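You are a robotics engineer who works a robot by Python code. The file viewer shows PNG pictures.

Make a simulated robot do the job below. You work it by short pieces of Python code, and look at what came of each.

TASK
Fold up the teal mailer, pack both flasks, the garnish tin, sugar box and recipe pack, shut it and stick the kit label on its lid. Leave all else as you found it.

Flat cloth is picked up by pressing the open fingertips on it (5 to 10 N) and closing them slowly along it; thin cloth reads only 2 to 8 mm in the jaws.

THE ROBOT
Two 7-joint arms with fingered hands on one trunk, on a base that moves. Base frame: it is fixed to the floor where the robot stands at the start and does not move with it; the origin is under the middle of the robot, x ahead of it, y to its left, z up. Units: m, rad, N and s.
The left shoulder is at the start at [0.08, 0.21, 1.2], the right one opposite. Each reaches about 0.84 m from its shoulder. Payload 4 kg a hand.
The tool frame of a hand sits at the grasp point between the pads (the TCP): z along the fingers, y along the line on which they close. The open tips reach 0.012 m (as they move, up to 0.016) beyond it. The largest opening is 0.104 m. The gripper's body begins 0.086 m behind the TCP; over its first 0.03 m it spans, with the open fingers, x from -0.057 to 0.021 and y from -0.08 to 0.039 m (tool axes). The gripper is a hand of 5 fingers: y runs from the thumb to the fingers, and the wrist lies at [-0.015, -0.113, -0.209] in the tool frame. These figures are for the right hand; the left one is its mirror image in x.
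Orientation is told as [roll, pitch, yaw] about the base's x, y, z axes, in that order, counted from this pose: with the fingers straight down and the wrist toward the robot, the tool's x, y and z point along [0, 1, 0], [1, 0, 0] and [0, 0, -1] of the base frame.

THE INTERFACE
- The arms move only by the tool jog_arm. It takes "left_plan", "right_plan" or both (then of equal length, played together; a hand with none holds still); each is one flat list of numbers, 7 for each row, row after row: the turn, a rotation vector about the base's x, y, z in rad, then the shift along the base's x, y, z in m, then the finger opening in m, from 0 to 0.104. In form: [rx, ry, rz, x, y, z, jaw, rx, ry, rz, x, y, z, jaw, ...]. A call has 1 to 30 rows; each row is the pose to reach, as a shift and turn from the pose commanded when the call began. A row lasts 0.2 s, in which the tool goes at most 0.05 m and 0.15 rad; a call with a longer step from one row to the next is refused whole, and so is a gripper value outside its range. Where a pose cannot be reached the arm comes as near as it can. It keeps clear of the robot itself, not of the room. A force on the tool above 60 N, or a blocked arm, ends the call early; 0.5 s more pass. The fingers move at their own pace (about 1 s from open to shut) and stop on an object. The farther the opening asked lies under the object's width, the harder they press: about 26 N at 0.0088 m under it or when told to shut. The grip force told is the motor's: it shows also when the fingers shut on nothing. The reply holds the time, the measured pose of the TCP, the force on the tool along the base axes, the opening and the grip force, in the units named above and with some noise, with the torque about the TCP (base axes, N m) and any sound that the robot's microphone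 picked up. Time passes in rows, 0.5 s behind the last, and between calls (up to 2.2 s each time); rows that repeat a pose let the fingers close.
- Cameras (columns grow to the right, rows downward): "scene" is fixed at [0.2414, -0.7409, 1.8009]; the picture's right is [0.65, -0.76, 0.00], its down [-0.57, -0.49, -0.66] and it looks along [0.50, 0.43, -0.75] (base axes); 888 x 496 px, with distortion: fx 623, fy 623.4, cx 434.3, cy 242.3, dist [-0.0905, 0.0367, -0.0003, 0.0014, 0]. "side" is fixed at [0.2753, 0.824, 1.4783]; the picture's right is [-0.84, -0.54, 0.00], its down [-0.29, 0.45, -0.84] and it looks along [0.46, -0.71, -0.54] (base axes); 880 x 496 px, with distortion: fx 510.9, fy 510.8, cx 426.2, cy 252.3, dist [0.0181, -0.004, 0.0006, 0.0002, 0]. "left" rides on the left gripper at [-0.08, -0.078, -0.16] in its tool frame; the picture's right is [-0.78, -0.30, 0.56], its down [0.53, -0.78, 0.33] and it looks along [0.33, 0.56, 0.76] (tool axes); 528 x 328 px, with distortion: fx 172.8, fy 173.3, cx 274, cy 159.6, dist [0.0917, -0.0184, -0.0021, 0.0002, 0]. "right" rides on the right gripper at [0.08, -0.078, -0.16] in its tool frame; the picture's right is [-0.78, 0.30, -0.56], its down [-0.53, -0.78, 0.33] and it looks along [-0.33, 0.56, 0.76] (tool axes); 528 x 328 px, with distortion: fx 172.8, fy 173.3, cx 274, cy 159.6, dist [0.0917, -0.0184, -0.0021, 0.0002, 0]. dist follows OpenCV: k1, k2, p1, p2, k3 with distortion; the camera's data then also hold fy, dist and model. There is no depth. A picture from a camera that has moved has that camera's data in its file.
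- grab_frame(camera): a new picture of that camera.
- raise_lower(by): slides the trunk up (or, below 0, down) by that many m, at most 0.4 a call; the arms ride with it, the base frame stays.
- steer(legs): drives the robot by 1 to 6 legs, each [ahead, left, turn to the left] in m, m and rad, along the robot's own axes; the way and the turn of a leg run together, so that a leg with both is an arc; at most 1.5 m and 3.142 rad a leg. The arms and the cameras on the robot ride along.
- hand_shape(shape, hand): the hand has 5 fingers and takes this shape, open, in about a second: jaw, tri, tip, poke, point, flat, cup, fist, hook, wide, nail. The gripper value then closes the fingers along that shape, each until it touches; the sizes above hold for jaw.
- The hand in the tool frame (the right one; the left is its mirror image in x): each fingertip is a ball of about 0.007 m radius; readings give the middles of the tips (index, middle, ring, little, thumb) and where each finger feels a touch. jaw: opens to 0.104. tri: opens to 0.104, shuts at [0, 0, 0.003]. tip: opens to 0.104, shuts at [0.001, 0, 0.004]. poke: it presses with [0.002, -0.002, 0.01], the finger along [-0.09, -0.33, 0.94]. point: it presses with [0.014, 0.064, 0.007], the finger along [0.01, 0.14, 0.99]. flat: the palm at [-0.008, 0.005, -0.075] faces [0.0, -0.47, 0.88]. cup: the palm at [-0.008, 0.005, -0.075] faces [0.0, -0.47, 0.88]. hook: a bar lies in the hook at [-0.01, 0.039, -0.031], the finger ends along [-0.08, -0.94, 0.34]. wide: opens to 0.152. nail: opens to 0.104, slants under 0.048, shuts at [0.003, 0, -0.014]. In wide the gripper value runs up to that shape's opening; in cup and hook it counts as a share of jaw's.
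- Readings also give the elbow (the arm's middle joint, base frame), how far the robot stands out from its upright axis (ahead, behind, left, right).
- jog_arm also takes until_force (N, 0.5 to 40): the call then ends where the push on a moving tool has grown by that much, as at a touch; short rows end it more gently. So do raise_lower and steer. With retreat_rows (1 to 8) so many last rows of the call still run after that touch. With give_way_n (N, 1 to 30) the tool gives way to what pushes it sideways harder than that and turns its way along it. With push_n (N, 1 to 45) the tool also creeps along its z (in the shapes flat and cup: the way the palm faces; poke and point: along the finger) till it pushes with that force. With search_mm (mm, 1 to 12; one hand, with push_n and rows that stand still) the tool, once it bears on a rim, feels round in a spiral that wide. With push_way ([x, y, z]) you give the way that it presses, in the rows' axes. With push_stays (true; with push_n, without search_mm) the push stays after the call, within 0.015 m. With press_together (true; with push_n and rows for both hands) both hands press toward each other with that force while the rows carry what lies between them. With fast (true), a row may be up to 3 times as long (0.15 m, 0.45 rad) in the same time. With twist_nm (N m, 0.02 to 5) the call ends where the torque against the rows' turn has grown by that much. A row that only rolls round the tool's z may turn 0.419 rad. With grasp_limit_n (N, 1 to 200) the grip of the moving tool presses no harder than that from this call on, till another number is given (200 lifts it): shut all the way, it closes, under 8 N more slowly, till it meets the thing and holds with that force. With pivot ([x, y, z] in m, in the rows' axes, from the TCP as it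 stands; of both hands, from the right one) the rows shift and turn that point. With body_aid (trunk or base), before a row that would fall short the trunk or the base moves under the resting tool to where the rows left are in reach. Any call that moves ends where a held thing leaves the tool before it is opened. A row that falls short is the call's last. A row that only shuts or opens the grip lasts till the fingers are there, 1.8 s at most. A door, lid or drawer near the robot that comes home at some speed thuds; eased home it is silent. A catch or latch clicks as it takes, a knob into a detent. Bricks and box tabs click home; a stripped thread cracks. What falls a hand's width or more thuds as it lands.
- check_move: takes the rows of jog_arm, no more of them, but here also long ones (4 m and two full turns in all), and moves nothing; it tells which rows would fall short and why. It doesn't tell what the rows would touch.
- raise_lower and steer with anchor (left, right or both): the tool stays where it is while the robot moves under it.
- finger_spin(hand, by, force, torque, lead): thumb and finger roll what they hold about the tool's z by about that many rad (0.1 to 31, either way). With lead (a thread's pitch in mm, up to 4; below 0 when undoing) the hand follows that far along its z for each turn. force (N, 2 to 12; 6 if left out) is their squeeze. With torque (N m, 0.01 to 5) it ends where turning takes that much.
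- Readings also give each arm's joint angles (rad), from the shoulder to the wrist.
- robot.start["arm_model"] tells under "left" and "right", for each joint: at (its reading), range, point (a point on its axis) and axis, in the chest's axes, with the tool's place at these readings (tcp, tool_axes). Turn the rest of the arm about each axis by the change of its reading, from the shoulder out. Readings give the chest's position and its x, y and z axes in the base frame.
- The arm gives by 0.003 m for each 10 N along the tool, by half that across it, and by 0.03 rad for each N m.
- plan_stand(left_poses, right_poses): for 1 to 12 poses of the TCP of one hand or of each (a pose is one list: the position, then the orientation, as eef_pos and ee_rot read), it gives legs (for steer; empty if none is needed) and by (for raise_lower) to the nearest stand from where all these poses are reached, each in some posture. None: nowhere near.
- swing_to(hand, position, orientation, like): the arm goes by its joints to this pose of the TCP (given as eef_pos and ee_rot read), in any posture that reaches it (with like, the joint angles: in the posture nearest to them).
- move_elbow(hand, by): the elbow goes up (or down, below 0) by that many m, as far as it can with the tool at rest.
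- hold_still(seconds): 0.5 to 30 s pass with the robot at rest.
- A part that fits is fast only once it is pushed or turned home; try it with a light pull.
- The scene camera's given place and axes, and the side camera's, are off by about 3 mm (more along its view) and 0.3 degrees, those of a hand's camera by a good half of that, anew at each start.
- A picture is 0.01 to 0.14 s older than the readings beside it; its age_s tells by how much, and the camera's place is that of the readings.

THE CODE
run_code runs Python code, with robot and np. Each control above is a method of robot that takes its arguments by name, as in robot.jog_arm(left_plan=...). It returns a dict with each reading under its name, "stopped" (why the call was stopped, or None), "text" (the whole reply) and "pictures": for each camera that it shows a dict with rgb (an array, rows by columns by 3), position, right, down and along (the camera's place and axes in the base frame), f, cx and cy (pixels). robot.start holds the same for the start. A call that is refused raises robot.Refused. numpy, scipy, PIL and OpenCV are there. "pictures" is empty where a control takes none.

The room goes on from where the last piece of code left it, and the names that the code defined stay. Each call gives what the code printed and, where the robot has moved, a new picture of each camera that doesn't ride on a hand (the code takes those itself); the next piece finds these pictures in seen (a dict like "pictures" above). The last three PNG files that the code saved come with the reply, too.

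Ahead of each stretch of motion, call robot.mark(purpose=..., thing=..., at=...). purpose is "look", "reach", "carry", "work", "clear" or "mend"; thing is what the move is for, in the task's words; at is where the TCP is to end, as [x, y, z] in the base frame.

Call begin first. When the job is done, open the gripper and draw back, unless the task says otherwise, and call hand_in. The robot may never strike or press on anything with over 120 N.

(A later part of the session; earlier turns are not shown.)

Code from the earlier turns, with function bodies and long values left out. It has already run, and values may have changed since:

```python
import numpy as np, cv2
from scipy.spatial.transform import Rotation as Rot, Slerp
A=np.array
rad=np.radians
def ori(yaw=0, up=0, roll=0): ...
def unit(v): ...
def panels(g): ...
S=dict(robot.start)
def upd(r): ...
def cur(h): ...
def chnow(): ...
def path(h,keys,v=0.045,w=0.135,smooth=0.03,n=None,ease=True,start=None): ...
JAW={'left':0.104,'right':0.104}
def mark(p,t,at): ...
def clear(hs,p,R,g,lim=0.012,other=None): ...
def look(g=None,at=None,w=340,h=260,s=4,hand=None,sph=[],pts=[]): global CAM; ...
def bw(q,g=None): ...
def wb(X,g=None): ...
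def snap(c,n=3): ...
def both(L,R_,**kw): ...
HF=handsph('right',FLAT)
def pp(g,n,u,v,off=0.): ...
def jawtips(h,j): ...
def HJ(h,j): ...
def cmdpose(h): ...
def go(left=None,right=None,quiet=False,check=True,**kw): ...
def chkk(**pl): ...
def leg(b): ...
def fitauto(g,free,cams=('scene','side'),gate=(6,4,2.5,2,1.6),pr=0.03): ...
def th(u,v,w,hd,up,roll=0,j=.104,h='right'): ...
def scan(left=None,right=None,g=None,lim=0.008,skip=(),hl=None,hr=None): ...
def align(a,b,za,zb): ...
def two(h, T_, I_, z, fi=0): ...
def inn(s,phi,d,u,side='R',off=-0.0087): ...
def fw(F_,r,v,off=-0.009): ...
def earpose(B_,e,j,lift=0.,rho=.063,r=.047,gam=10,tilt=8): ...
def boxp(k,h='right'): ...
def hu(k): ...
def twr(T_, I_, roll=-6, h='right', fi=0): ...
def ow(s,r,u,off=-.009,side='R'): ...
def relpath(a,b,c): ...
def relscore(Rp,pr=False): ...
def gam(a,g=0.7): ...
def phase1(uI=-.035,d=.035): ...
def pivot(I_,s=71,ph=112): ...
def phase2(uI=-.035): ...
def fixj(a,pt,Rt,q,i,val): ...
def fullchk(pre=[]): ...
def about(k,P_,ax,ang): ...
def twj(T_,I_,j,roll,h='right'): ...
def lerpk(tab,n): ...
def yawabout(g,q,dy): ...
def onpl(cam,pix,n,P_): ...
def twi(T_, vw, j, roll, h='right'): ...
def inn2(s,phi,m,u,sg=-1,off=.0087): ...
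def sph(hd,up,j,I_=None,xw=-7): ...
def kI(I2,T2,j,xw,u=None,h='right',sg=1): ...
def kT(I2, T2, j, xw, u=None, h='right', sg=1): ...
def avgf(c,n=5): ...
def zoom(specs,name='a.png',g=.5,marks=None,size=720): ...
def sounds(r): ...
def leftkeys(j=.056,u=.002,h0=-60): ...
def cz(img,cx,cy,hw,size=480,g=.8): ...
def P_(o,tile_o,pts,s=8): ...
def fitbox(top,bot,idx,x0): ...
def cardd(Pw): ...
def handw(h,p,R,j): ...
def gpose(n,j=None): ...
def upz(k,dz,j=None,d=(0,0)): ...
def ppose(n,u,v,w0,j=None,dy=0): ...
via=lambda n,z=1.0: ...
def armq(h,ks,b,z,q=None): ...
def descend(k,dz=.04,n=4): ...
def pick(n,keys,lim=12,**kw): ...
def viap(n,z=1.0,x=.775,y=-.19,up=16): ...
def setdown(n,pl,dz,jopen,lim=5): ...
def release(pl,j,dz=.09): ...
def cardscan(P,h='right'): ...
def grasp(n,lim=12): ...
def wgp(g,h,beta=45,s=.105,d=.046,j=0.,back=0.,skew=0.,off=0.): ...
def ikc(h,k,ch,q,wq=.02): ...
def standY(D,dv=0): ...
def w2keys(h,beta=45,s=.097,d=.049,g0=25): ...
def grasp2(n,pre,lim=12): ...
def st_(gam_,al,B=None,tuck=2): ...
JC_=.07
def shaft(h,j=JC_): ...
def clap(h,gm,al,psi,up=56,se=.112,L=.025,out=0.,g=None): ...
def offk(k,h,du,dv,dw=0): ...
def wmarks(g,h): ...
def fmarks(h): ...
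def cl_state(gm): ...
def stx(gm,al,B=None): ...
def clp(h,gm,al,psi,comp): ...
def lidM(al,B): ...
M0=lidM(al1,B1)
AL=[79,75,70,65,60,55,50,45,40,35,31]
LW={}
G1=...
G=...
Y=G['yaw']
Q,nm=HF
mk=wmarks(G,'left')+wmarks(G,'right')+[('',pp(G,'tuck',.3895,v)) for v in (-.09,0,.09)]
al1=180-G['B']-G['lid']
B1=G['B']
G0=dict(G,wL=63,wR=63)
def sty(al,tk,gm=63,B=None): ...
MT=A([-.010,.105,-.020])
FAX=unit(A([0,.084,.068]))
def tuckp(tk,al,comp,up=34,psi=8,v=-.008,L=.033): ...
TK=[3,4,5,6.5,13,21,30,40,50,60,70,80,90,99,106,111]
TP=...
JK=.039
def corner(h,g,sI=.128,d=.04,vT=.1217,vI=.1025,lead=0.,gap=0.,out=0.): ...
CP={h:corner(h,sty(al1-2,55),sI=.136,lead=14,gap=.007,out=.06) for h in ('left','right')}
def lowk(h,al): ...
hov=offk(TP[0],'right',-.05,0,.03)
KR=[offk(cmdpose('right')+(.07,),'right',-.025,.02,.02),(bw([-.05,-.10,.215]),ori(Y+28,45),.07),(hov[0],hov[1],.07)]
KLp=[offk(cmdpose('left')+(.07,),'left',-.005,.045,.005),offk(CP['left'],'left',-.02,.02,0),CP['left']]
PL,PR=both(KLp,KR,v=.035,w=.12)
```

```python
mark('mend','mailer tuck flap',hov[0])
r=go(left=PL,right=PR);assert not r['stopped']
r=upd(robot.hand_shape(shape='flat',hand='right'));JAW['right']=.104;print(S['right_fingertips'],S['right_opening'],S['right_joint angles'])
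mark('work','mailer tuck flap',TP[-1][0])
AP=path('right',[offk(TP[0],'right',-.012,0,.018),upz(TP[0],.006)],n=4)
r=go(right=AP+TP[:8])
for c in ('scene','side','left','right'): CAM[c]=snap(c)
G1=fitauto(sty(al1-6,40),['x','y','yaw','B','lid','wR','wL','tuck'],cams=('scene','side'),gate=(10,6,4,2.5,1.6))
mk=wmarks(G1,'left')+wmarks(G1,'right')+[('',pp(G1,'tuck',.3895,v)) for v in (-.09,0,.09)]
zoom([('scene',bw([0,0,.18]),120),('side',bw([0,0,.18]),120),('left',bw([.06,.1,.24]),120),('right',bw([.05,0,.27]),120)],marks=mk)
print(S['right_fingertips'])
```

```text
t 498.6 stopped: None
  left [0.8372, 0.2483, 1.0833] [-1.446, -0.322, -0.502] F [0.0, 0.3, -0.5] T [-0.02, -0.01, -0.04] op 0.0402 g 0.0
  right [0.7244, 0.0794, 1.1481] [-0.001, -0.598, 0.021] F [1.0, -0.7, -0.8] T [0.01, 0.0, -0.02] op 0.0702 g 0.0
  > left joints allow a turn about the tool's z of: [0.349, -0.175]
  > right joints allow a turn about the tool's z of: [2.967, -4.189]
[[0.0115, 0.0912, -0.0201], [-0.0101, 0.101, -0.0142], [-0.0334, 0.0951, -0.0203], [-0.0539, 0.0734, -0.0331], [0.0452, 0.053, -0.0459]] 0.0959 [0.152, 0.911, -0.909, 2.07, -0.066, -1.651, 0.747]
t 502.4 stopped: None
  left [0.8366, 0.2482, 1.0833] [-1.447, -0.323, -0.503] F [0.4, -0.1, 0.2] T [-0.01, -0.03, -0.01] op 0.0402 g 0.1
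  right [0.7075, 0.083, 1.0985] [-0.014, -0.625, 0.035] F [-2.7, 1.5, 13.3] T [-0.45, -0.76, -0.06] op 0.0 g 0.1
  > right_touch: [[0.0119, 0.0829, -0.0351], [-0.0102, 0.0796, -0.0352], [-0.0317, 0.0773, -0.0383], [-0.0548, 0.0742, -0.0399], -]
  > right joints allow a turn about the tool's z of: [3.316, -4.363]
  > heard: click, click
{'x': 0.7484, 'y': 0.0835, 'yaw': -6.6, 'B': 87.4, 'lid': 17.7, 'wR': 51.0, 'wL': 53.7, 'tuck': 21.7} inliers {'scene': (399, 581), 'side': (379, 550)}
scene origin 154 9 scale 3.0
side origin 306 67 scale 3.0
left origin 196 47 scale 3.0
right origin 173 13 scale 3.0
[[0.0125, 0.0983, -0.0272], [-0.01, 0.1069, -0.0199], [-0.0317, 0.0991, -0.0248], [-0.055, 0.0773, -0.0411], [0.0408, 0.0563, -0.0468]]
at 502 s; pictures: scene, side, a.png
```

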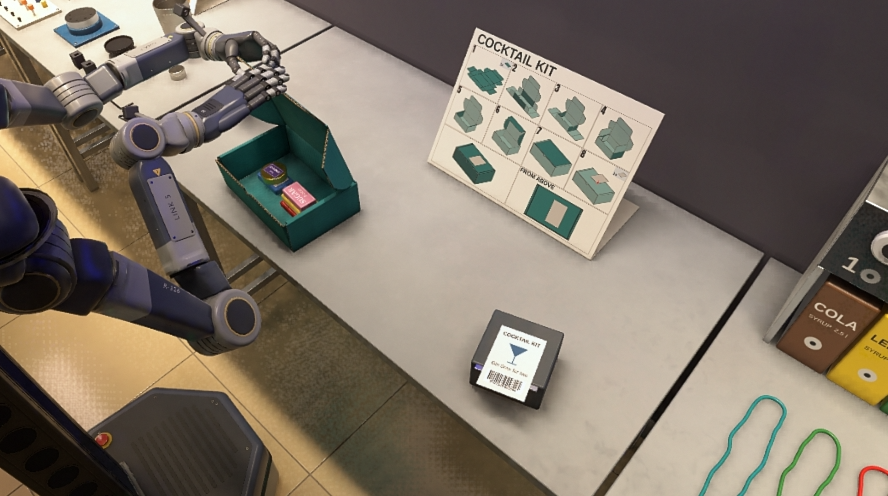

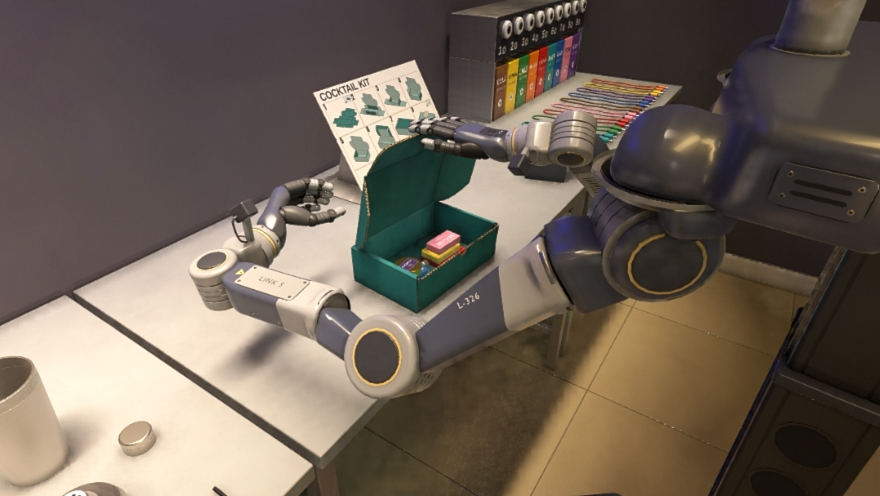

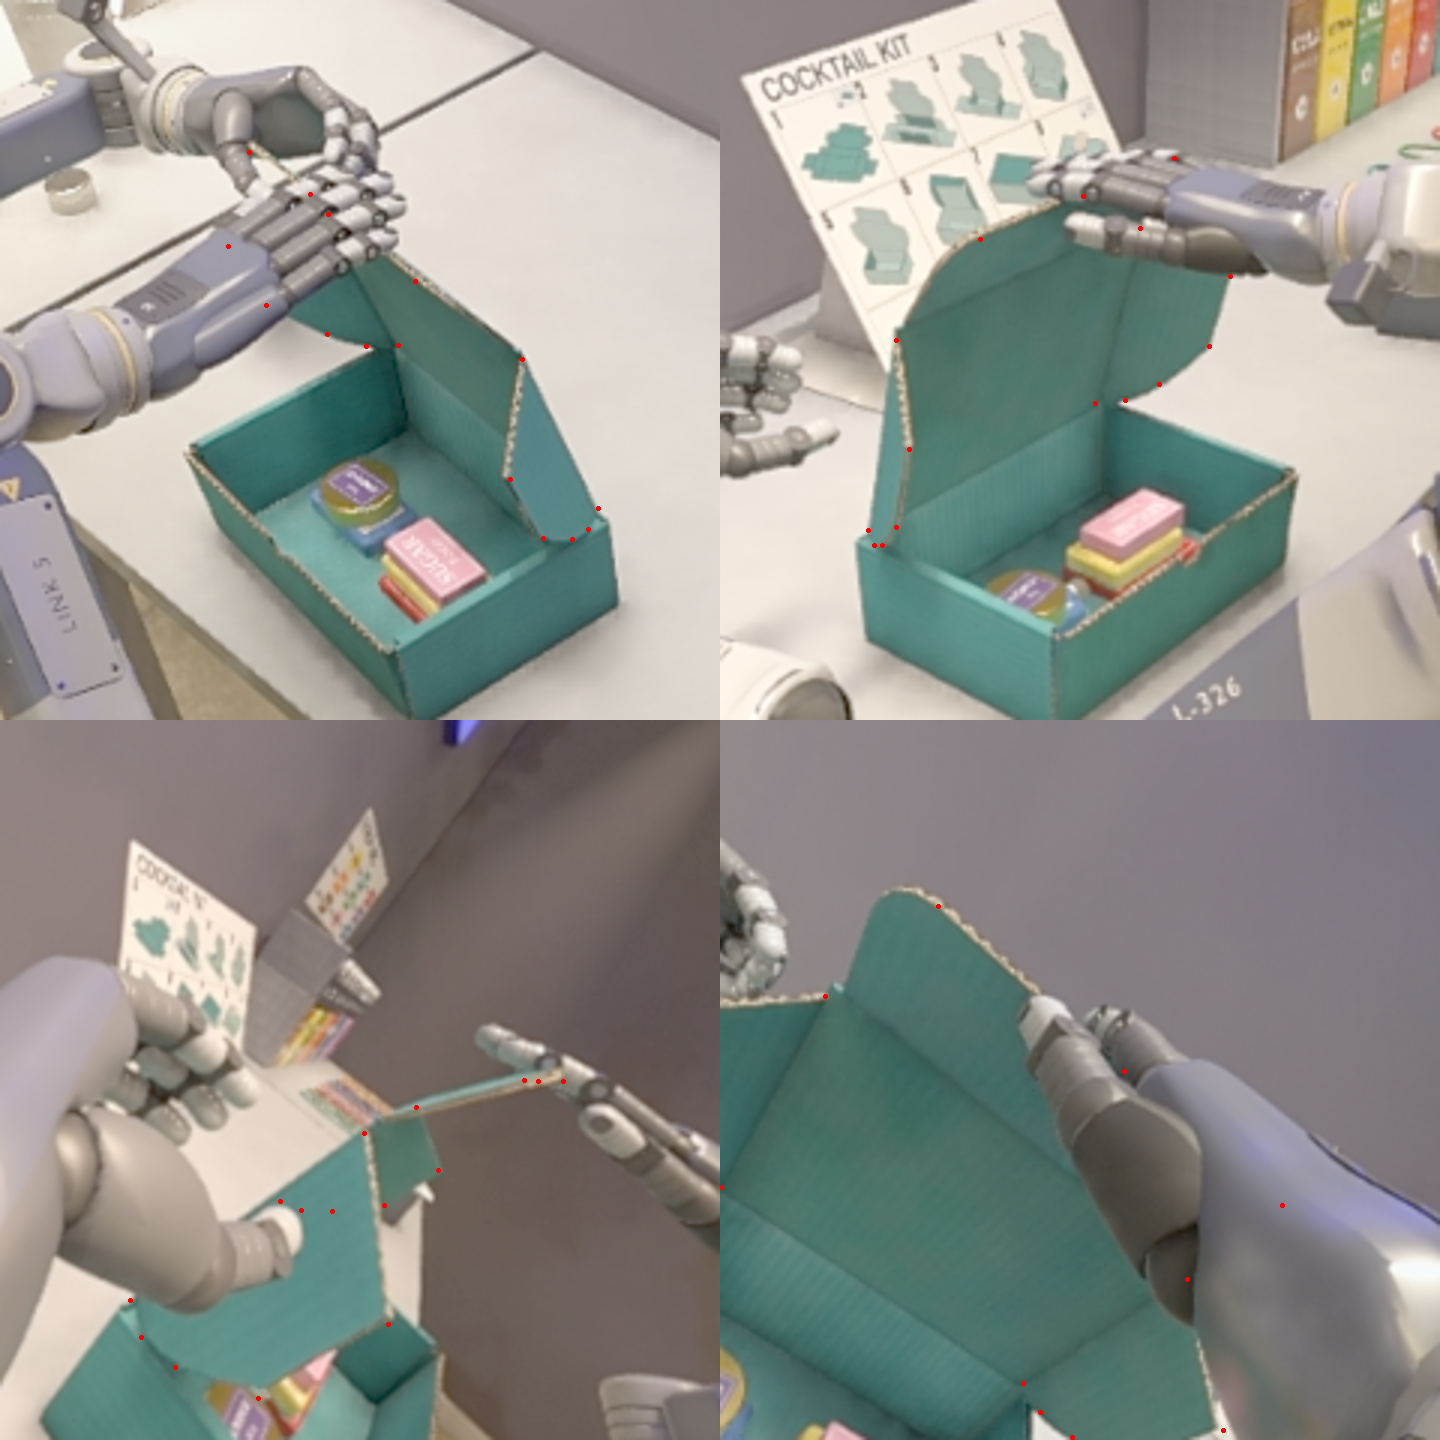

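```python
G0=dict(G1);Y=G1['yaw'];B1=G1['B']
TK=[36,44,52,61,70,79,88,96,103,109]
TP2=[tuckp(t_,np.interp(t_,[36,70],[77,78.5]),np.interp(t_,[36,60,90,109],[.008,.007,.005,.004])) for t_ in TK]
c0=cmdpose('right');print(wb(c0[0]+c0[1]@MT).round(4))
for t_,k in zip(TK,TP2): print(t_,wb(k[0]+k[1]@MT).round(4))
r=go(right=TP2+[TP2[-1]]*2);print(S['right_fingertips'])
for c in ('scene','side','left','right'): CAM[c]=snap(c)
G1=fitauto(sty(78,105,52),['x','y','yaw','B','lid','wR','wL','tuck'],cams=('scene','side'),gate=(10,6,4,2.5,1.6))
mk=wmarks(G1,'left')+wmarks(G1,'right')+[('',pp(G1,'tuck',.3895,v)) for v in (-.09,0,.09)]
zoom([('scene',bw([0,0,.14]),120),('side',bw([0,0,.14]),120),('left',bw([.03,.1,.2]),120),('right',bw([0,0,.1]),120)],marks=mk)
```

```text
[ 0.037  -0.0036  0.2897]
36 [ 0.0287 -0.0025  0.2795]
44 [ 0.0236 -0.0025  0.2726]
52 [ 0.0195 -0.0025  0.265 ]
61 [ 0.0162 -0.0025  0.2557]
70 [ 0.0145 -0.0025  0.2461]
79 [ 0.0132 -0.0025  0.2384]
88 [ 0.0129 -0.0025  0.2328]
96 [ 0.0133 -0.0025  0.2277]
103 [ 0.0141 -0.0025  0.2233]
109 [ 0.0153 -0.0025  0.2196]
t 505.3 stopped: None
  left [0.8363, 0.2488, 1.0826] [-1.447, -0.323, -0.503] F [-0.4, -0.2, 0.5] T [-0.01, 0.01, 0.0] op 0.0402 g 0.0
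  right [0.687, 0.0868, 1.0266] [-0.007, -0.603, 0.026] F [-1.6, -0.3, 6.5] T [-0.09, -0.63, -0.1] op 0.096 g 0.1
  > left_mean force: [-0.45, -0.23, 0.06]
  > right_mean force: [-1.21, -0.48, 6.74]
  > right_touch: [-, [-0.0111, 0.1086, -0.0183], [-0.0334, 0.0985, -0.0203], -, -]
  > right joints allow a turn about the tool's z of: [3.491, -4.712]
[[0.0109, 0.0956, -0.0253], [-0.011, 0.1086, -0.0228], [-0.0323, 0.0999, -0.0248], [-0.0552, 0.0752, -0.0368], [0.0408, 0.0563, -0.0468]]
{'x': 0.7482, 'y': 0.0828, 'yaw': -6.8, 'B': 87.4, 'lid': 16.9, 'wR': 56.3, 'wL': 54.8, 'tuck': 112.4} inliers {'scene': (366, 595), 'side': (377, 601)}
scene origin 158 25 scale 3.0
side origin 306 86 scale 3.0
left origin 198 84 scale 3.0
right origin 132 68 scale 3.0
at 506 s; pictures: scene, side, a.png
```

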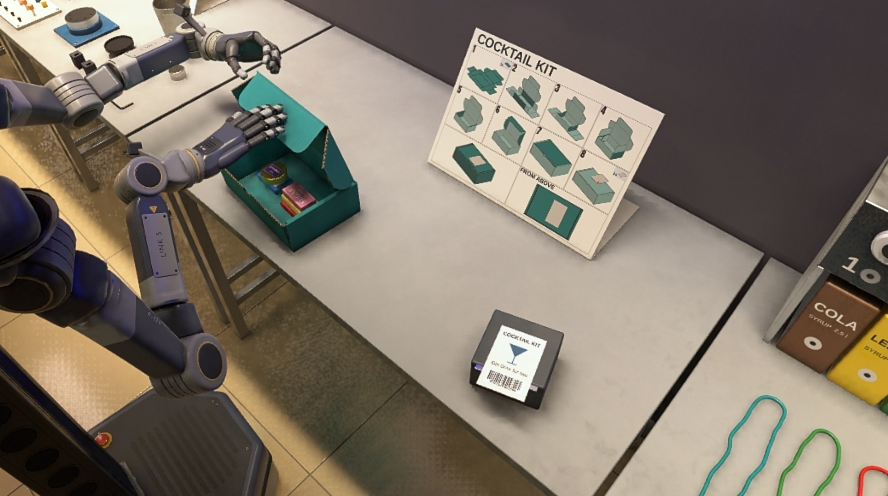

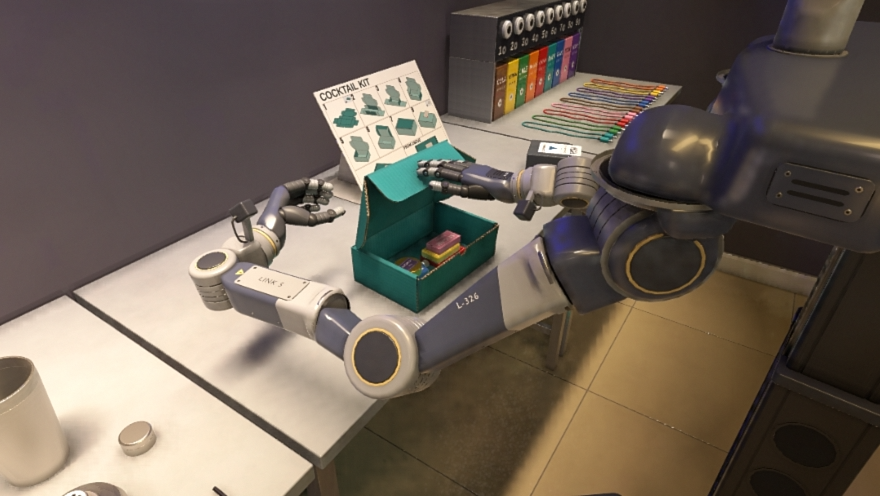

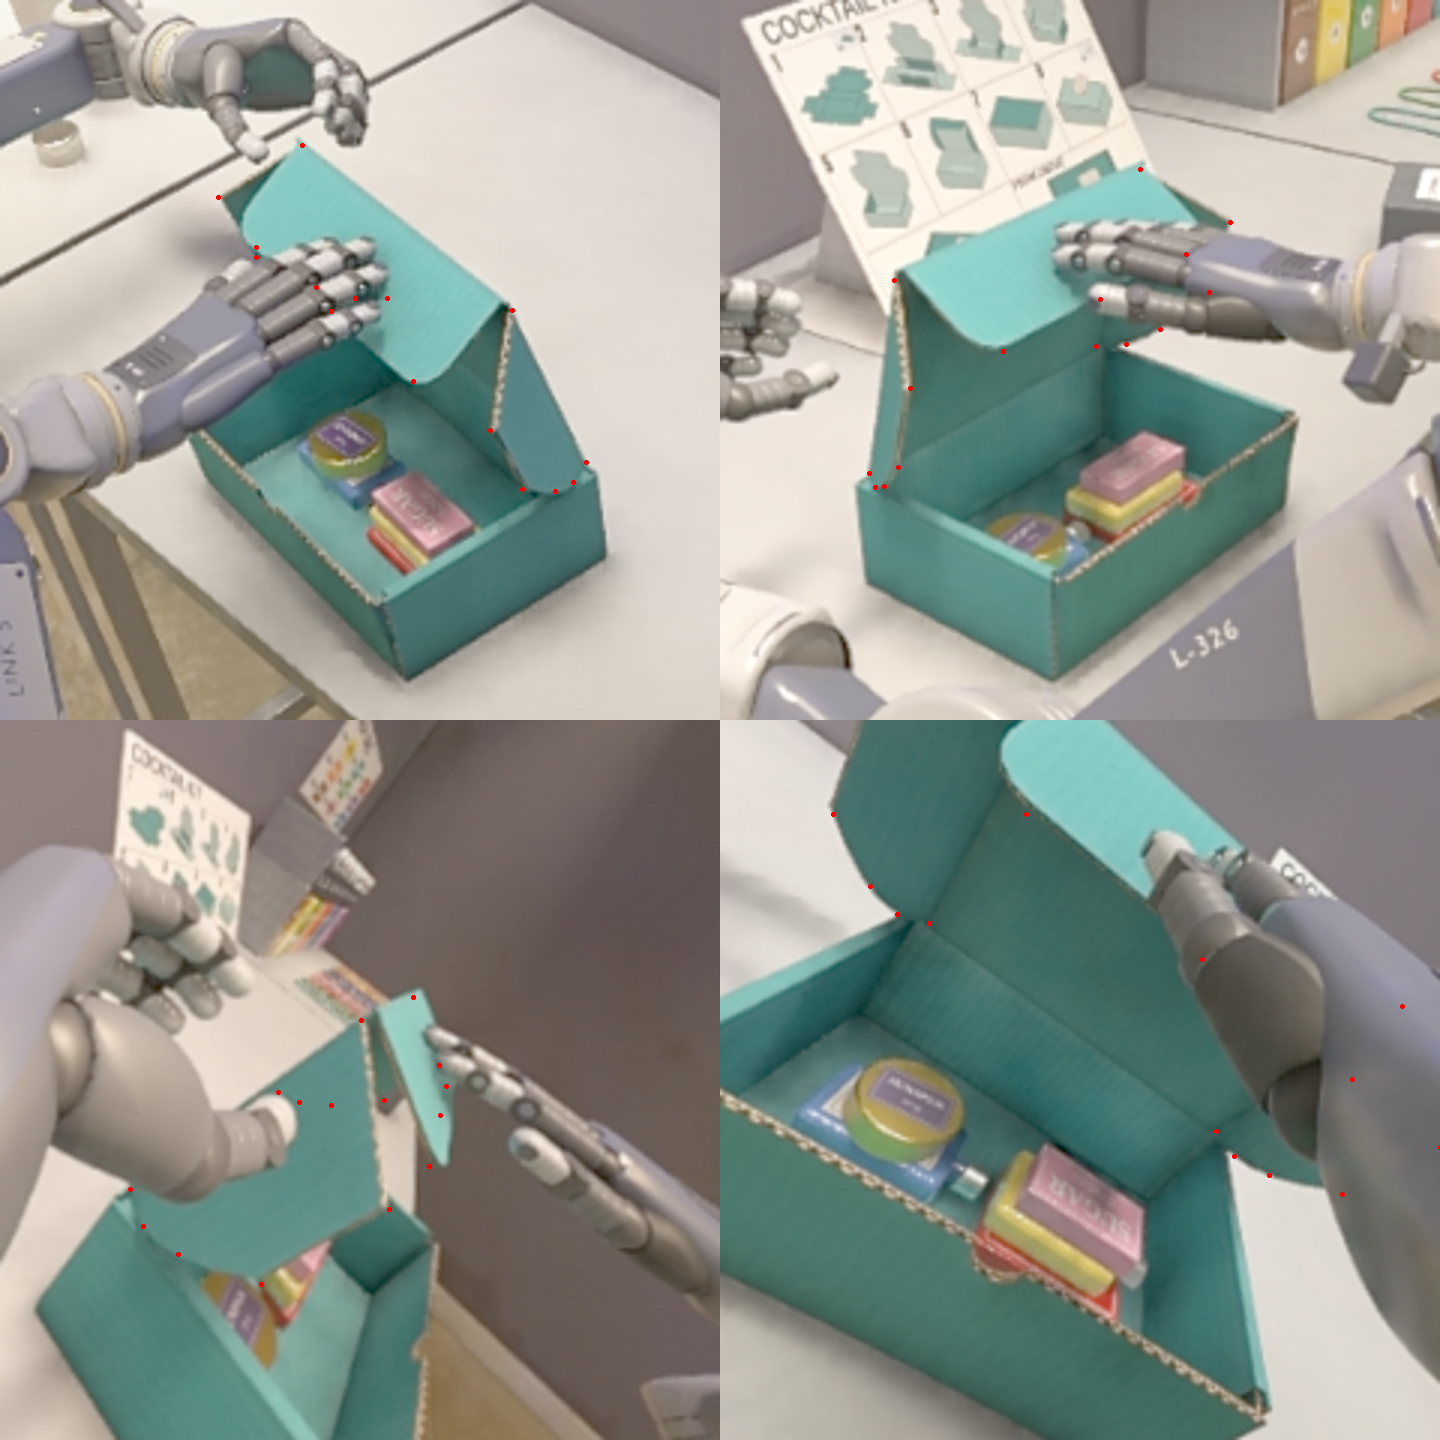

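```python
G0=dict(G1);Y=G1['yaw'];B1=G1['B']
gs=sty(82,56,55,86.5)
CP['right']=corner('right',gs,sI=.136,lead=14,gap=.007,out=.065)
c0=cmdpose('right')+(.104,)
def Rmix(Ra,Rb,f): return Rot.from_rotvec(Rot.from_matrix(Rb@Ra.T).as_rotvec()*f).as_matrix()@Ra
Rb=CP['right'][1]
KR=[offk(c0,'right',-.002,0,.025),offk(c0,'right',-.008,.02,.062),(bw([-.045,-.13,.225]),Rmix(c0[1],Rb,.3),.104),(bw([0,-.195,.21]),Rmix(c0[1],Rb,.7),.104),(CP['right'][0],Rb,.104)]
PR=path('right',KR,v=.035,w=.125);print(len(PR));scan(right=PR[2:],g=gs,lim=.012,hr=HF)
mark('reach','mailer lid wings',CP['right'][0])
r=go(right=PR);assert not r['stopped']
r=upd(robot.hand_shape(shape='jaw',hand='right'));JAW['right']=.104;print(S['right_joint angles'])
for c in ('scene','side','left','right'): CAM[c]=snap(c)
G=fitauto(gs,['x','y','yaw','B','F','lid','wR','wL','tuck'],cams=('scene','side'),gate=(10,6,4,2.5,1.6));Y=G['yaw']
mk=wmarks(G,'left')+wmarks(G,'right')+[('',pp(G,'tuck',.3895,v)) for v in (-.09,0,.09)]
zoom([('scene',bw([0,0,.14]),120),('side',bw([0,0,.14]),120),('left',bw([.05,.12,.18]),120),('right',bw([.05,-.12,.18]),120)],marks=mk)
```

```text
16
(0, 'right', 'tuck-litT:4')
(1, 'right', 'tuck-ringD:6')
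t 510.2 stopped: None
  left [0.8367, 0.2486, 1.0816] [-1.445, -0.322, -0.503] F [-0.2, 0.0, 0.0] T [-0.02, 0.01, -0.01] op 0.0402 g 0.2
  right [0.7895, -0.1031, 1.0767] [1.422, -0.358, 0.273] F [-0.5, 0.6, -0.1] T [-0.04, -0.02, -0.02] op 0.096 g 0.0
  > right joints allow a turn about the tool's z of: [1.92, -0.349]
[0.527, 1.004, -0.456, 0.553, 2.051, -1.614, -0.431]
{'x': 0.748, 'y': 0.0831, 'yaw': -6.9, 'B': 86.4, 'F': 82.5, 'lid': 9.6, 'wR': 50.1, 'wL': 56.9, 'tuck': 52.9} inliers {'scene': (480, 697), 'side': (362, 475)}
scene origin 158 25 scale 3.0
side origin 306 86 scale 3.0
left origin 173 87 scale 3.0
right origin 131 80 scale 3.0
at 511 s; pictures: scene, side, a.png
```

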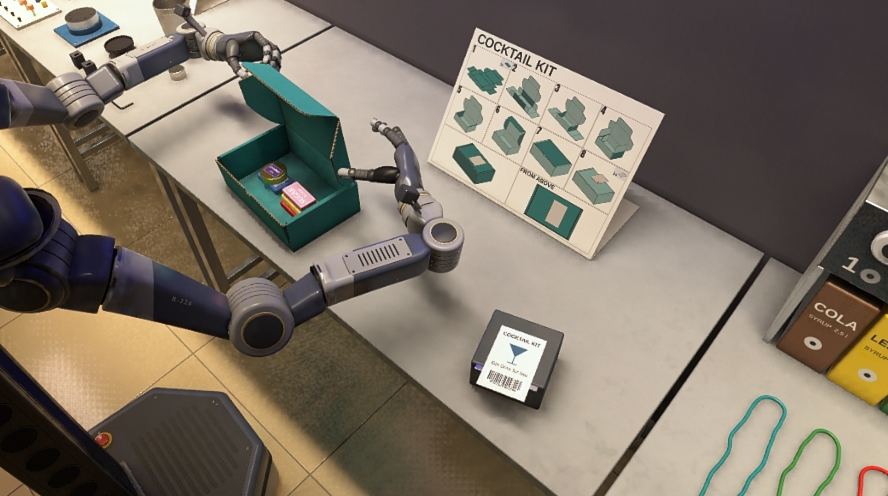

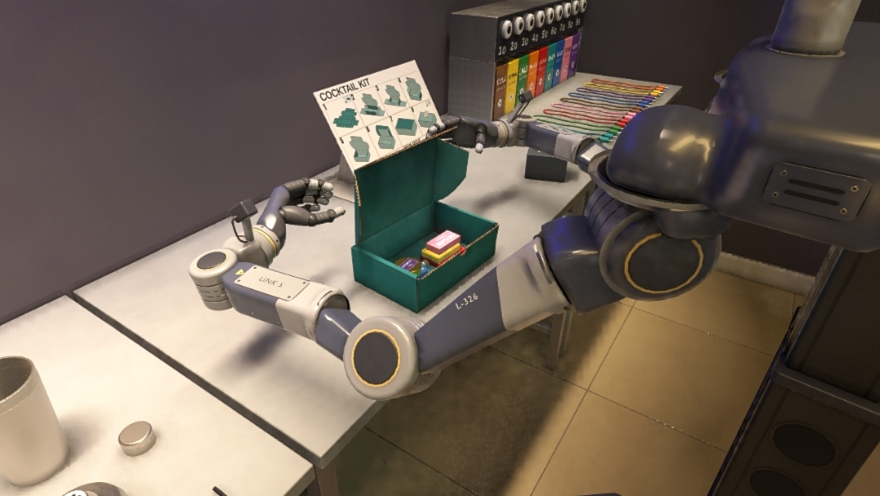

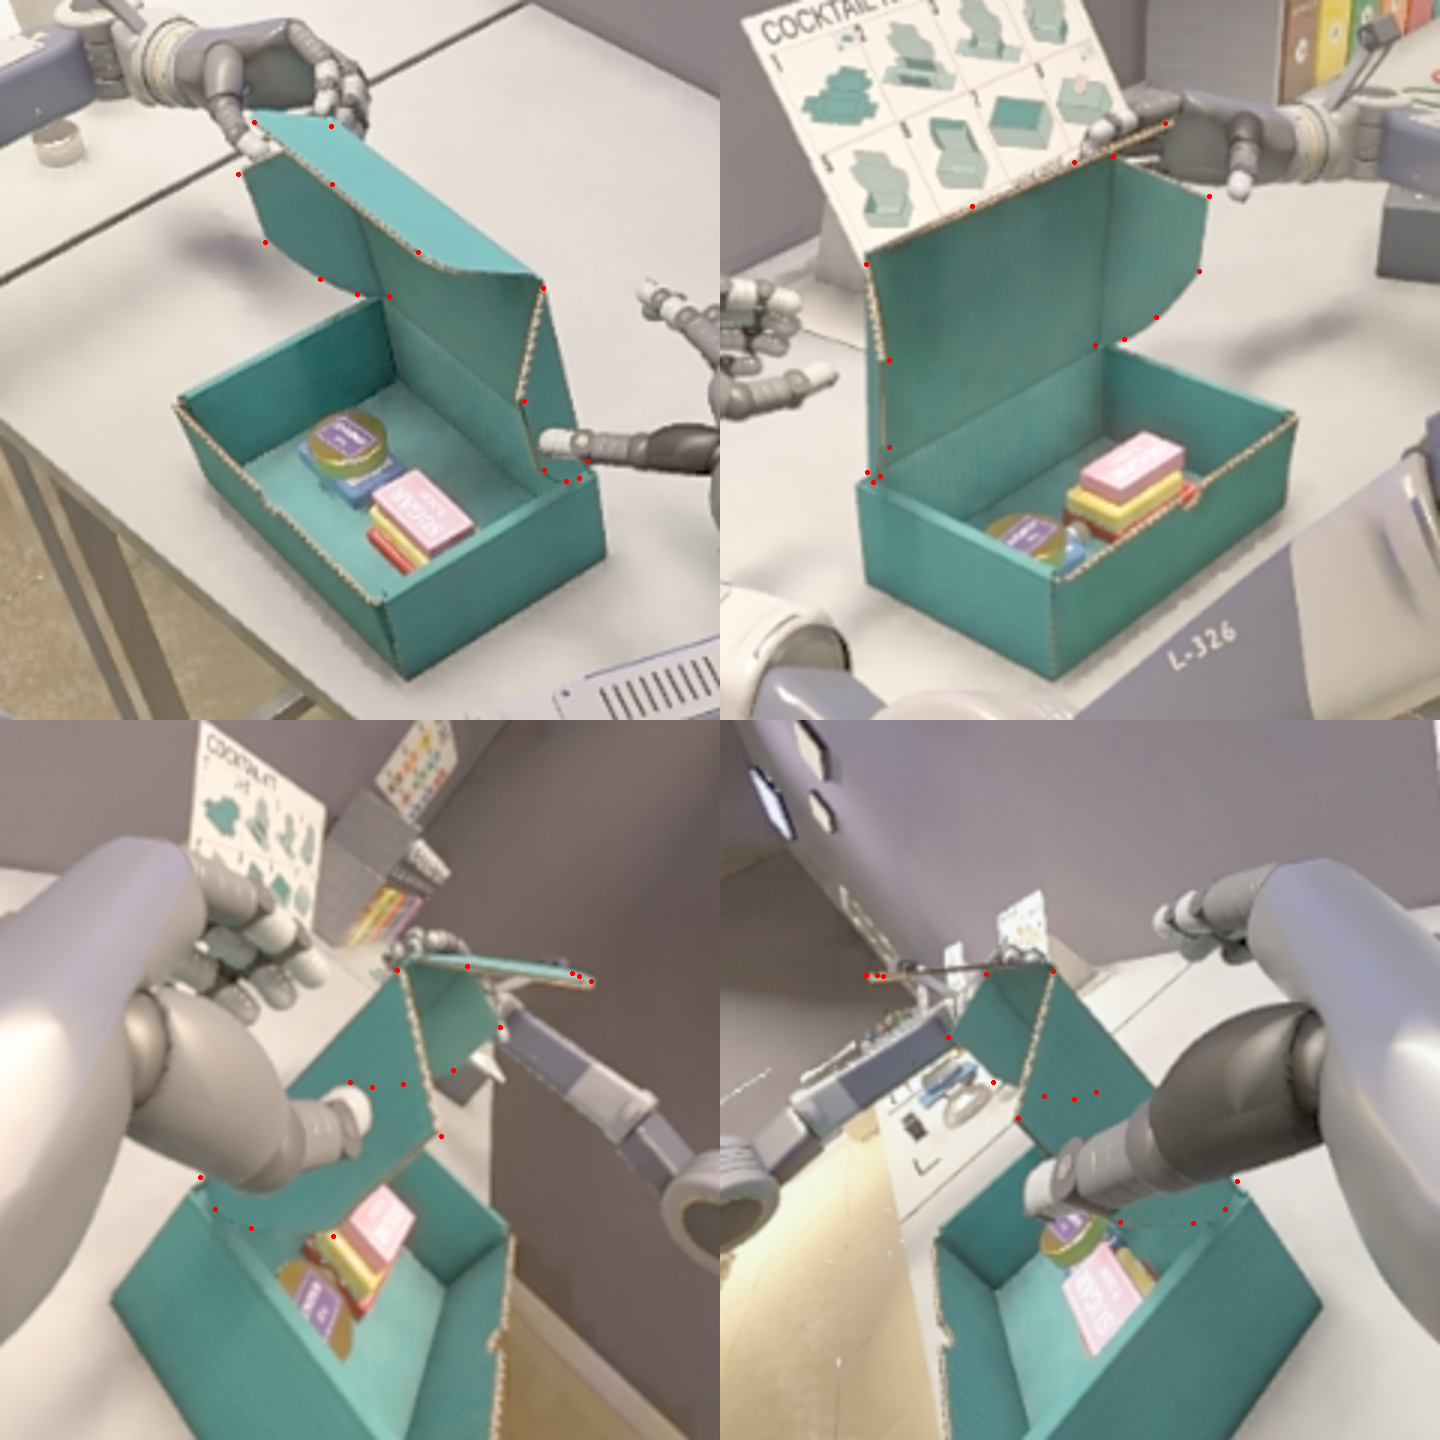

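```python
G0=dict(G);B1=G['B'];al1=180-B1-G['lid']
def stz(al,gm=100,tk=53): return sty(al,tk,gm,np.interp(al,[72,al1],[88,B1]))
def lowk(h,al,**kw): return corner(h,stz(al),sI=np.interp(al,[30,45,62,76,al1],[.123,.124,.127,.132,.138]),lead=6,**kw)
IN={h:[corner(h,stz(al1),sI=.140,lead=6,gap=.007,out=o_) for o_ in (.06,.056,.05,.041,.031,.022,.014,.007,.002)]+[corner(h,stz(al1),sI=.1395,lead=6,gap=.003,out=0)] for h in ('left','right')}
for h in IN:
    c0=cmdpose(h);IN[h][0]=((c0[0]+IN[h][0][0])/2,Rmix(c0[1],IN[h][0][1],.5),JK)
AL=[al1,81,78,75,71,67,63,59,55,51,47]
LW={h:[lowk(h,a_) for a_ in AL] for h in IN}
for i in (0,3,5,8): k=IN['right'][i];print(i,clear(HJ('right',JK),k[0],k[1],G,.01))
mark('work','mailer lid and wings',lowk('right',30)[0])
r=go(left=IN['left'],right=IN['right']);print(S['left_opening'],S['right_opening'])
for c in ('scene','side','left','right'): CAM[c]=snap(c)
G1=fitauto(stz(al1),['x','y','yaw','B','lid','wR','wL','tuck'],cams=('scene','side'),gate=(10,6,4,2.5,1.6))
for h in IN:
    p,R=cur(h);Mi=np.linalg.inv(panels(G1)['lid'][0]);print(h,[((Mi@np.r_[p+R@A(t_),1])[:3]-[.1585,0,0]).round(4).tolist() for t_ in S[h+'_fingertips']])
zoom([('scene',bw([0,0,.14]),120),('side',bw([0,0,.14]),120),('left',bw([.05,.12,.2]),90),('right',bw([.05,-.12,.2]),90)])
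```

```text
Traceback (most recent call last):
  File "code198", line 8, in <module>
    LW={h:[lowk(h,a_) for a_ in AL] for h in IN}
           ~~~~^^^^^^
  File "code198", line 3, in lowk
    def lowk(h,al,**kw): return corner(h,stz(al),sI=np.interp(al,[30,45,62,76,al1],[.123,.124,.127,.132,.138]),lead=6,**kw)
                                ~~~~~~^^^^^^^^^^^^^^^^^^^^^^^^^^^^^^^^^^^^^^^^^^^^^^^^^^^^^^^^^^^^^^^^^^^^^^^^^^^^^^^^^^^^^
  File "code194", line 16, in corner
    sg=1 if h=='left' else -1;M=panels(g)['lid'][0];es,eo,en=M[:3,0],sg*M[:3,1],M[:3,2]
                                ~~~~~~^^^
TypeError: unsupported operand type(s) for +: 'float' and 'dict'
at 511 s; pictures: none, as the robot has not moved
```

```python
import dis
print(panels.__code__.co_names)
out=[]
for ins in dis.get_instructions(panels):
    if ins.opname in('LOAD_GLOBAL','LOAD_CONST','BINARY_OP','STORE_FAST','LOAD_FAST','LOAD_FAST_LOAD_FAST','LOAD_FAST_BORROW'): out.append(str(ins.argrepr))
s=' '.join(out);i=s.find('IN');print(s[max(0,i-700):i+500])
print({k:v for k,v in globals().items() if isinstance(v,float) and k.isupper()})
users=[k for k,v in globals().items() if hasattr(v,'__code__') and any(n in v.__code__.co_names for n in('IN','LW','AL','TK','TP','CP','MT','CL','GM','AP'))];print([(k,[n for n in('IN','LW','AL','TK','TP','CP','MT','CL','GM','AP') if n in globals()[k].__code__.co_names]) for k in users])
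```

```text
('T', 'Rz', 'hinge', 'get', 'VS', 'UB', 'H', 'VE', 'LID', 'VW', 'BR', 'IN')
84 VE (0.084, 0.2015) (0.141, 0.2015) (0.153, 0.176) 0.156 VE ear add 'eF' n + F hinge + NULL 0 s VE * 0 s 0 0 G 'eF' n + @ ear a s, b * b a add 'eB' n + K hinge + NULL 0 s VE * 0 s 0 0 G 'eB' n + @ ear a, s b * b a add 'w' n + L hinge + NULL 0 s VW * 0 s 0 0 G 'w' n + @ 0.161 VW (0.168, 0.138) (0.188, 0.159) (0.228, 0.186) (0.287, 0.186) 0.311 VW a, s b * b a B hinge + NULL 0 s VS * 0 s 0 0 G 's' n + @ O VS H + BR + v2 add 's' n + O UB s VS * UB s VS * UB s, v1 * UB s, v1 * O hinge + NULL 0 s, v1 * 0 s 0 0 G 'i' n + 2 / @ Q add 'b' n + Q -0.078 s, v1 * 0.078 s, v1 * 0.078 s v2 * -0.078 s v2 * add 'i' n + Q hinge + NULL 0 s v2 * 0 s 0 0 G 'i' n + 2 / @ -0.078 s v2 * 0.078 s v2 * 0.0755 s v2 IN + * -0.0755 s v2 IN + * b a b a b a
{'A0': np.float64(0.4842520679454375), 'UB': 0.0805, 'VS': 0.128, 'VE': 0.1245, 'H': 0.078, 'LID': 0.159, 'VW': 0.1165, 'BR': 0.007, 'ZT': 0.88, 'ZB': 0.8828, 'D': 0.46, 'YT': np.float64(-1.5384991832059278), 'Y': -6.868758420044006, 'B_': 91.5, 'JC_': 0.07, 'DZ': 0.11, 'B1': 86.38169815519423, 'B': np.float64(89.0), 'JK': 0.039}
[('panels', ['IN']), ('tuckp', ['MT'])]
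at 511 s; pictures: none, as the robot has not moved
```

```python
CIN=IN;IN=0.0745
LW={h:[lowk(h,a_) for a_ in AL] for h in CIN}
for i in (0,3,5,8): k=CIN['right'][i];print(i,clear(HJ('right',JK),k[0],k[1],G,.01))
mark('work','mailer lid and wings',lowk('right',30)[0])
r=go(left=CIN['left'],right=CIN['right']);print(S['left_opening'],S['right_opening'])
def lidtips(g):
    for h in ('left','right'):
        p,R=cur(h);Mi=np.linalg.inv(panels(g)['lid'][0]);print(h,[((Mi@np.r_[p+R@A(t_),1])[:3]-[.1585,0,0]).round(4).tolist() for t_ in S[h+'_fingertips']])
for c in ('scene','side','left','right'): CAM[c]=snap(c)
G1=fitauto(stz(al1),['x','y','yaw','B','lid','wR','wL','tuck'],cams=('scene','side'),gate=(10,6,4,2.5,1.6));lidtips(G1)
zoom([('scene',bw([0,0,.14]),120),('side',bw([0,0,.14]),120),('left',bw([.05,.12,.2]),90),('right',bw([.05,-.12,.2]),90)])
```

```text
0 
3 wR-thT:6
5 wR-thT:-8
8 lid-idxT:9 wR-thD:-8
t 513.6 stopped: None
  left [0.8243, 0.1875, 1.0886] [-1.493, -0.199, -0.493] F [-0.2, 3.2, 0.1] T [0.03, -0.03, -0.01] op 0.0401 g 0.0
  right [0.7973, -0.0381, 1.0905] [1.499, -0.193, 0.257] F [-0.2, -3.1, 0.1] T [0.0, 0.03, 0.09] op 0.0409 g 0.1
  > left_touch: [-, -, -, -, [0.0024, -0.026, 0.0097]]
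  > right_touch: [-, -, -, -, [-0.0023, -0.0281, 0.0105]]
  > left joints allow a turn about the tool's z of: [0.698, 0.0]
  > right joints allow a turn about the tool's z of: [1.745, -0.698]
0.0401 0.0409
{'x': 0.7481, 'y': 0.0831, 'yaw': -7.2, 'B': 87.7, 'lid': 9.2, 'wR': 97.8, 'wL': 100.8, 'tuck': 58.8} inliers {'scene': (440, 746), 'side': (404, 576)}
left [[0.1386, 0.1004, -0.0177], [0.1219, 0.1007, -0.0185], [0.1068, 0.1036, -0.0219], [0.0922, 0.114, -0.0286], [0.1293, 0.1201, 0.0331]]
right [[0.141, -0.1007, -0.0199], [0.124, -0.1008, -0.0205], [0.1073, -0.1038, -0.0232], [0.0935, -0.1142, -0.0315], [0.1294, -0.1214, 0.0309]]
scene origin 158 25 scale 3.0
side origin 306 86 scale 3.0
left origin 186 116 scale 4.0
right origin 178 118 scale 4.0
at 514 s; pictures: scene, side, a.png
```

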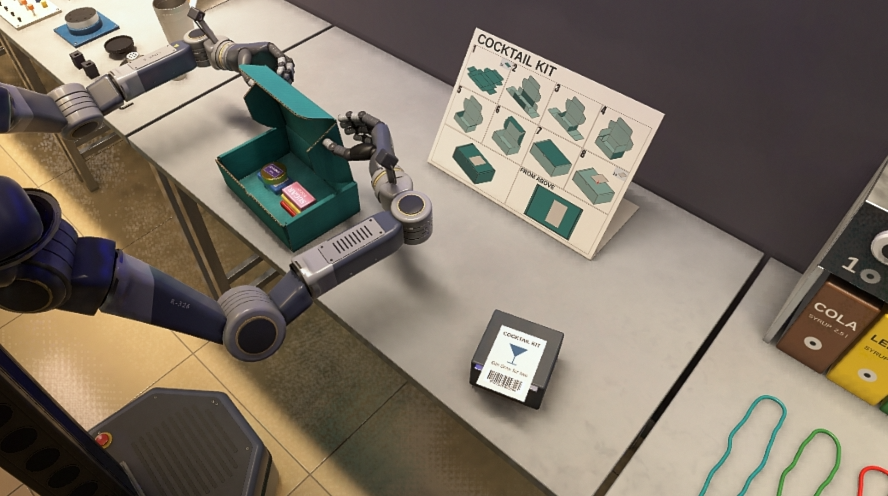

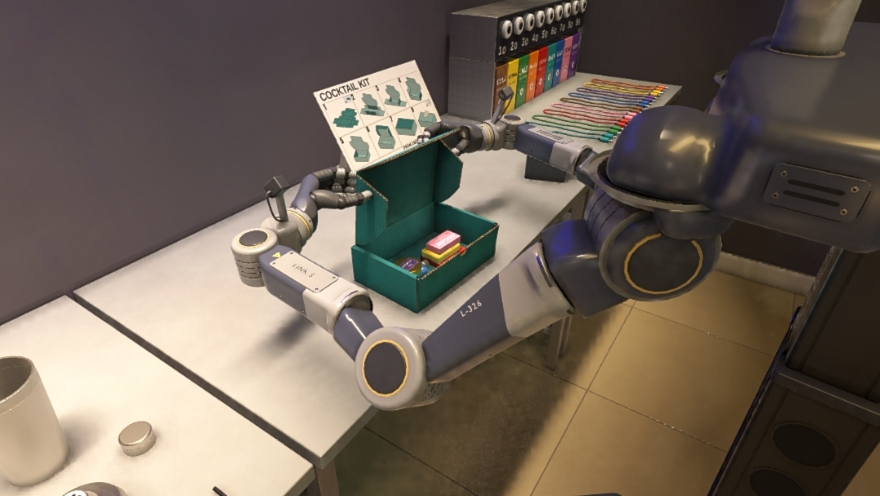

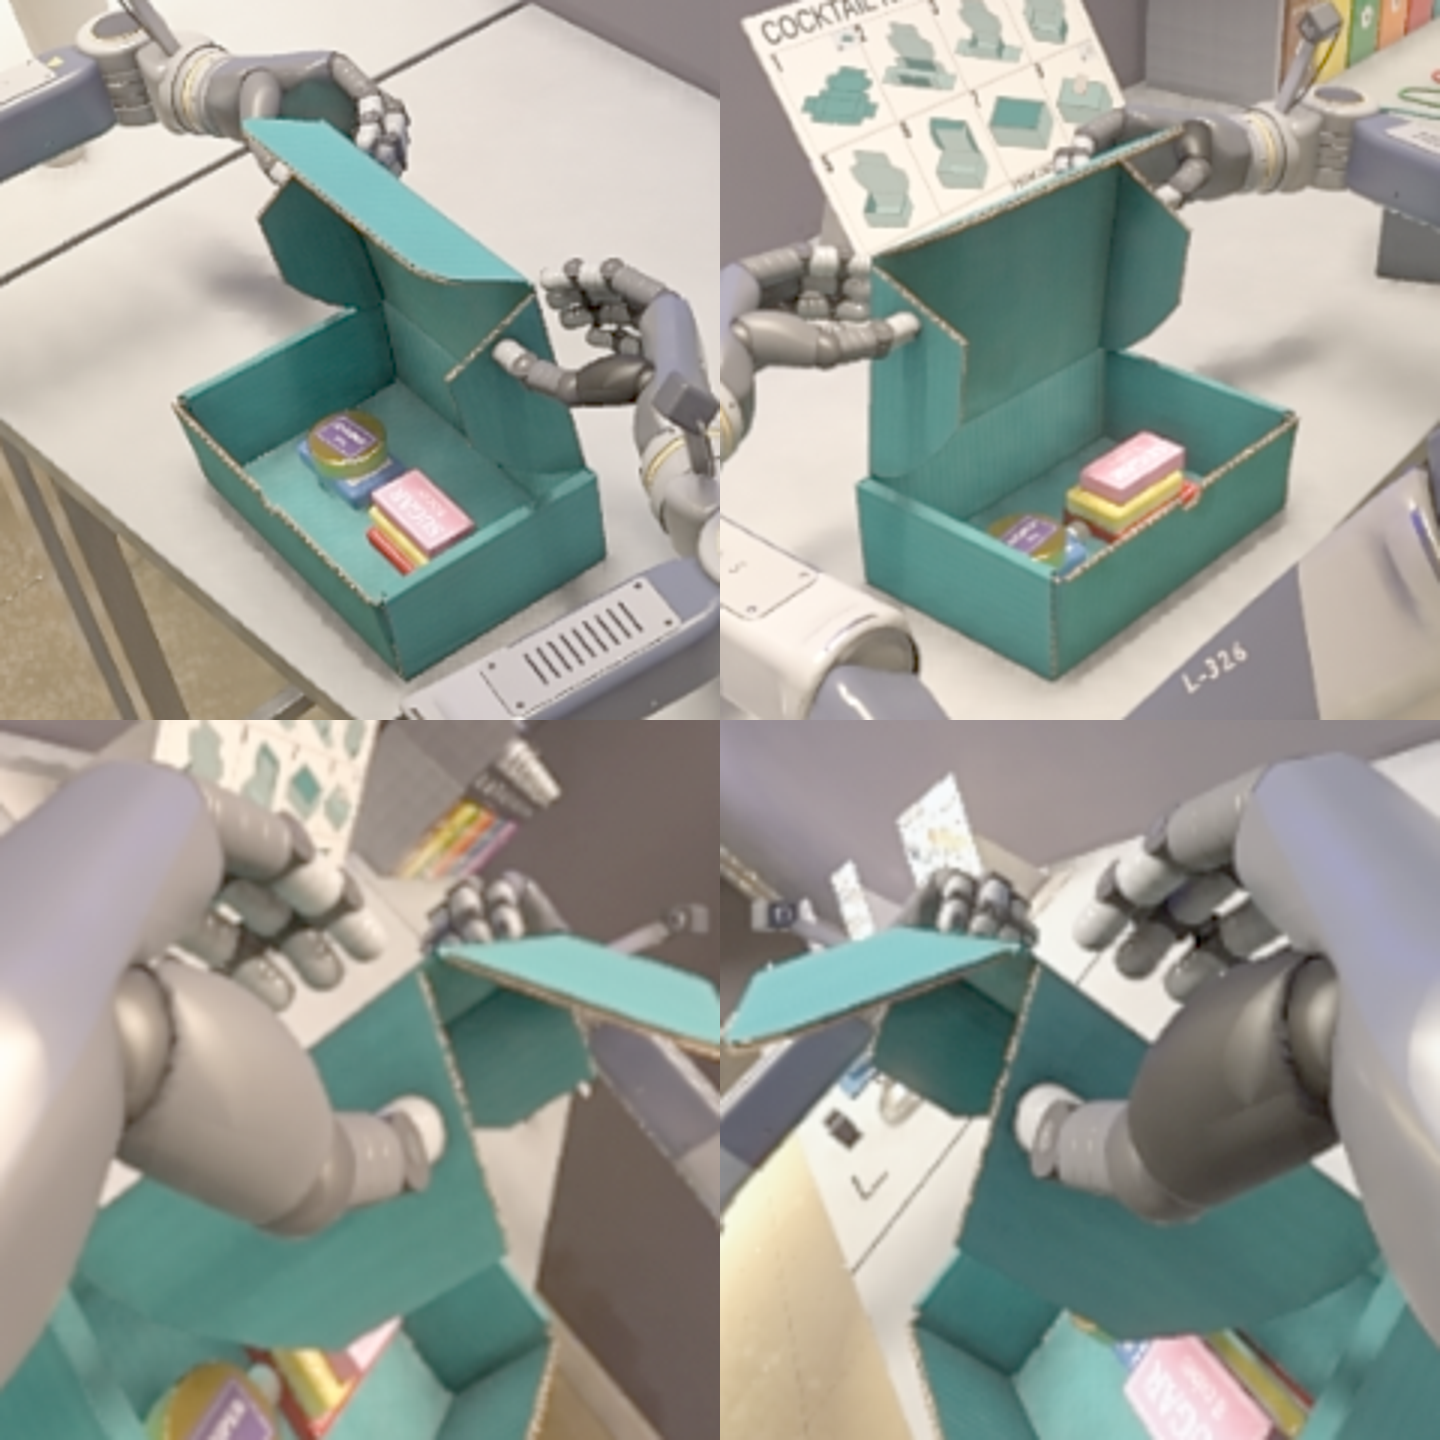

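```python
G=dict(G1);Y=G['yaw'];G0=dict(G);B1=G['B'];al1=180-B1-G['lid']
def stz(al,gm=100,tk=55): return sty(al,tk,gm,np.interp(al,[72,al1],[88.5,B1]))
AL=[83,80.5,78,75,71.5,68,64,60,56,52,48]
LW={h:[lowk(h,a_,vT=.1207) for a_ in AL] for h in ('left','right')}
r=go(left=LW['left'],right=LW['right']);print(S['left_opening'],S['right_opening'],S['left_joint angles'],S['right_joint angles'])
for c in ('scene','side','left','right'): CAM[c]=snap(c)
G1=fitauto(stz(49),['x','y','yaw','B','lid','wR','wL','tuck'],cams=('scene','side'),gate=(10,6,4,2.5,1.6));lidtips(G1)
zoom([('scene',bw([0,0,.11]),110),('side',bw([0,0,.11]),110),('left',bw([.02,.12,.12]),100),('right',bw([.02,-.12,.12]),100)])
```

```text
t 516.3 stopped: None
  left [0.7579, 0.1983, 1.0369] [-1.215, -0.768, -0.613] F [0.5, 1.5, 1.0] T [0.08, 0.02, -0.01] op 0.0391 g 0.1
  right [0.7286, -0.0305, 1.037] [1.212, -0.773, 0.364] F [-0.7, -1.4, 3.2] T [0.01, 0.03, 0.02] op 0.038 g 0.8
  > left_touch: [[-0.0071, 0.0203, 0.0066], -, -, -, [0.0021, -0.0275, 0.0098]]
  > right_touch: [[0.007, 0.0207, 0.006], [-0.01, 0.0185, 0.0057], -, -, [-0.0018, -0.0245, 0.0094]]
  > left joints allow a turn about the tool's z of: [0.698, -0.524]
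  > right joints allow a turn about the tool's z of: [3.142, -0.698]
0.0391 0.038 [0.682, 0.712, -0.771, 0.983, -0.871, 1.438, 2.267] [0.546, 0.653, -0.443, 0.969, 2.056, -1.545, -0.82]
{'x': 0.7481, 'y': 0.0827, 'yaw': -6.8, 'B': 90.4, 'lid': 39.5, 'wR': 99.5, 'wL': 95.8, 'tuck': 56.9} inliers {'scene': (316, 544), 'side': (366, 683)}
left [[0.1232, 0.1037, -0.0079], [0.1054, 0.1036, -0.0098], [0.0904, 0.1065, -0.0139], [0.076, 0.1169, -0.021], [0.1105, 0.1226, 0.0423]]
right [[0.1243, -0.1022, -0.0074], [0.1069, -0.1025, -0.0076], [0.0902, -0.1078, -0.007], [0.076, -0.1183, -0.0158], [0.1114, -0.1212, 0.0397]]
scene origin 171 47 scale 3.272727272727273
side origin 316 110 scale 3.272727272727273
left origin 148 120 scale 3.6
right origin 196 116 scale 3.6
at 516 s; pictures: scene, side, a.png
```

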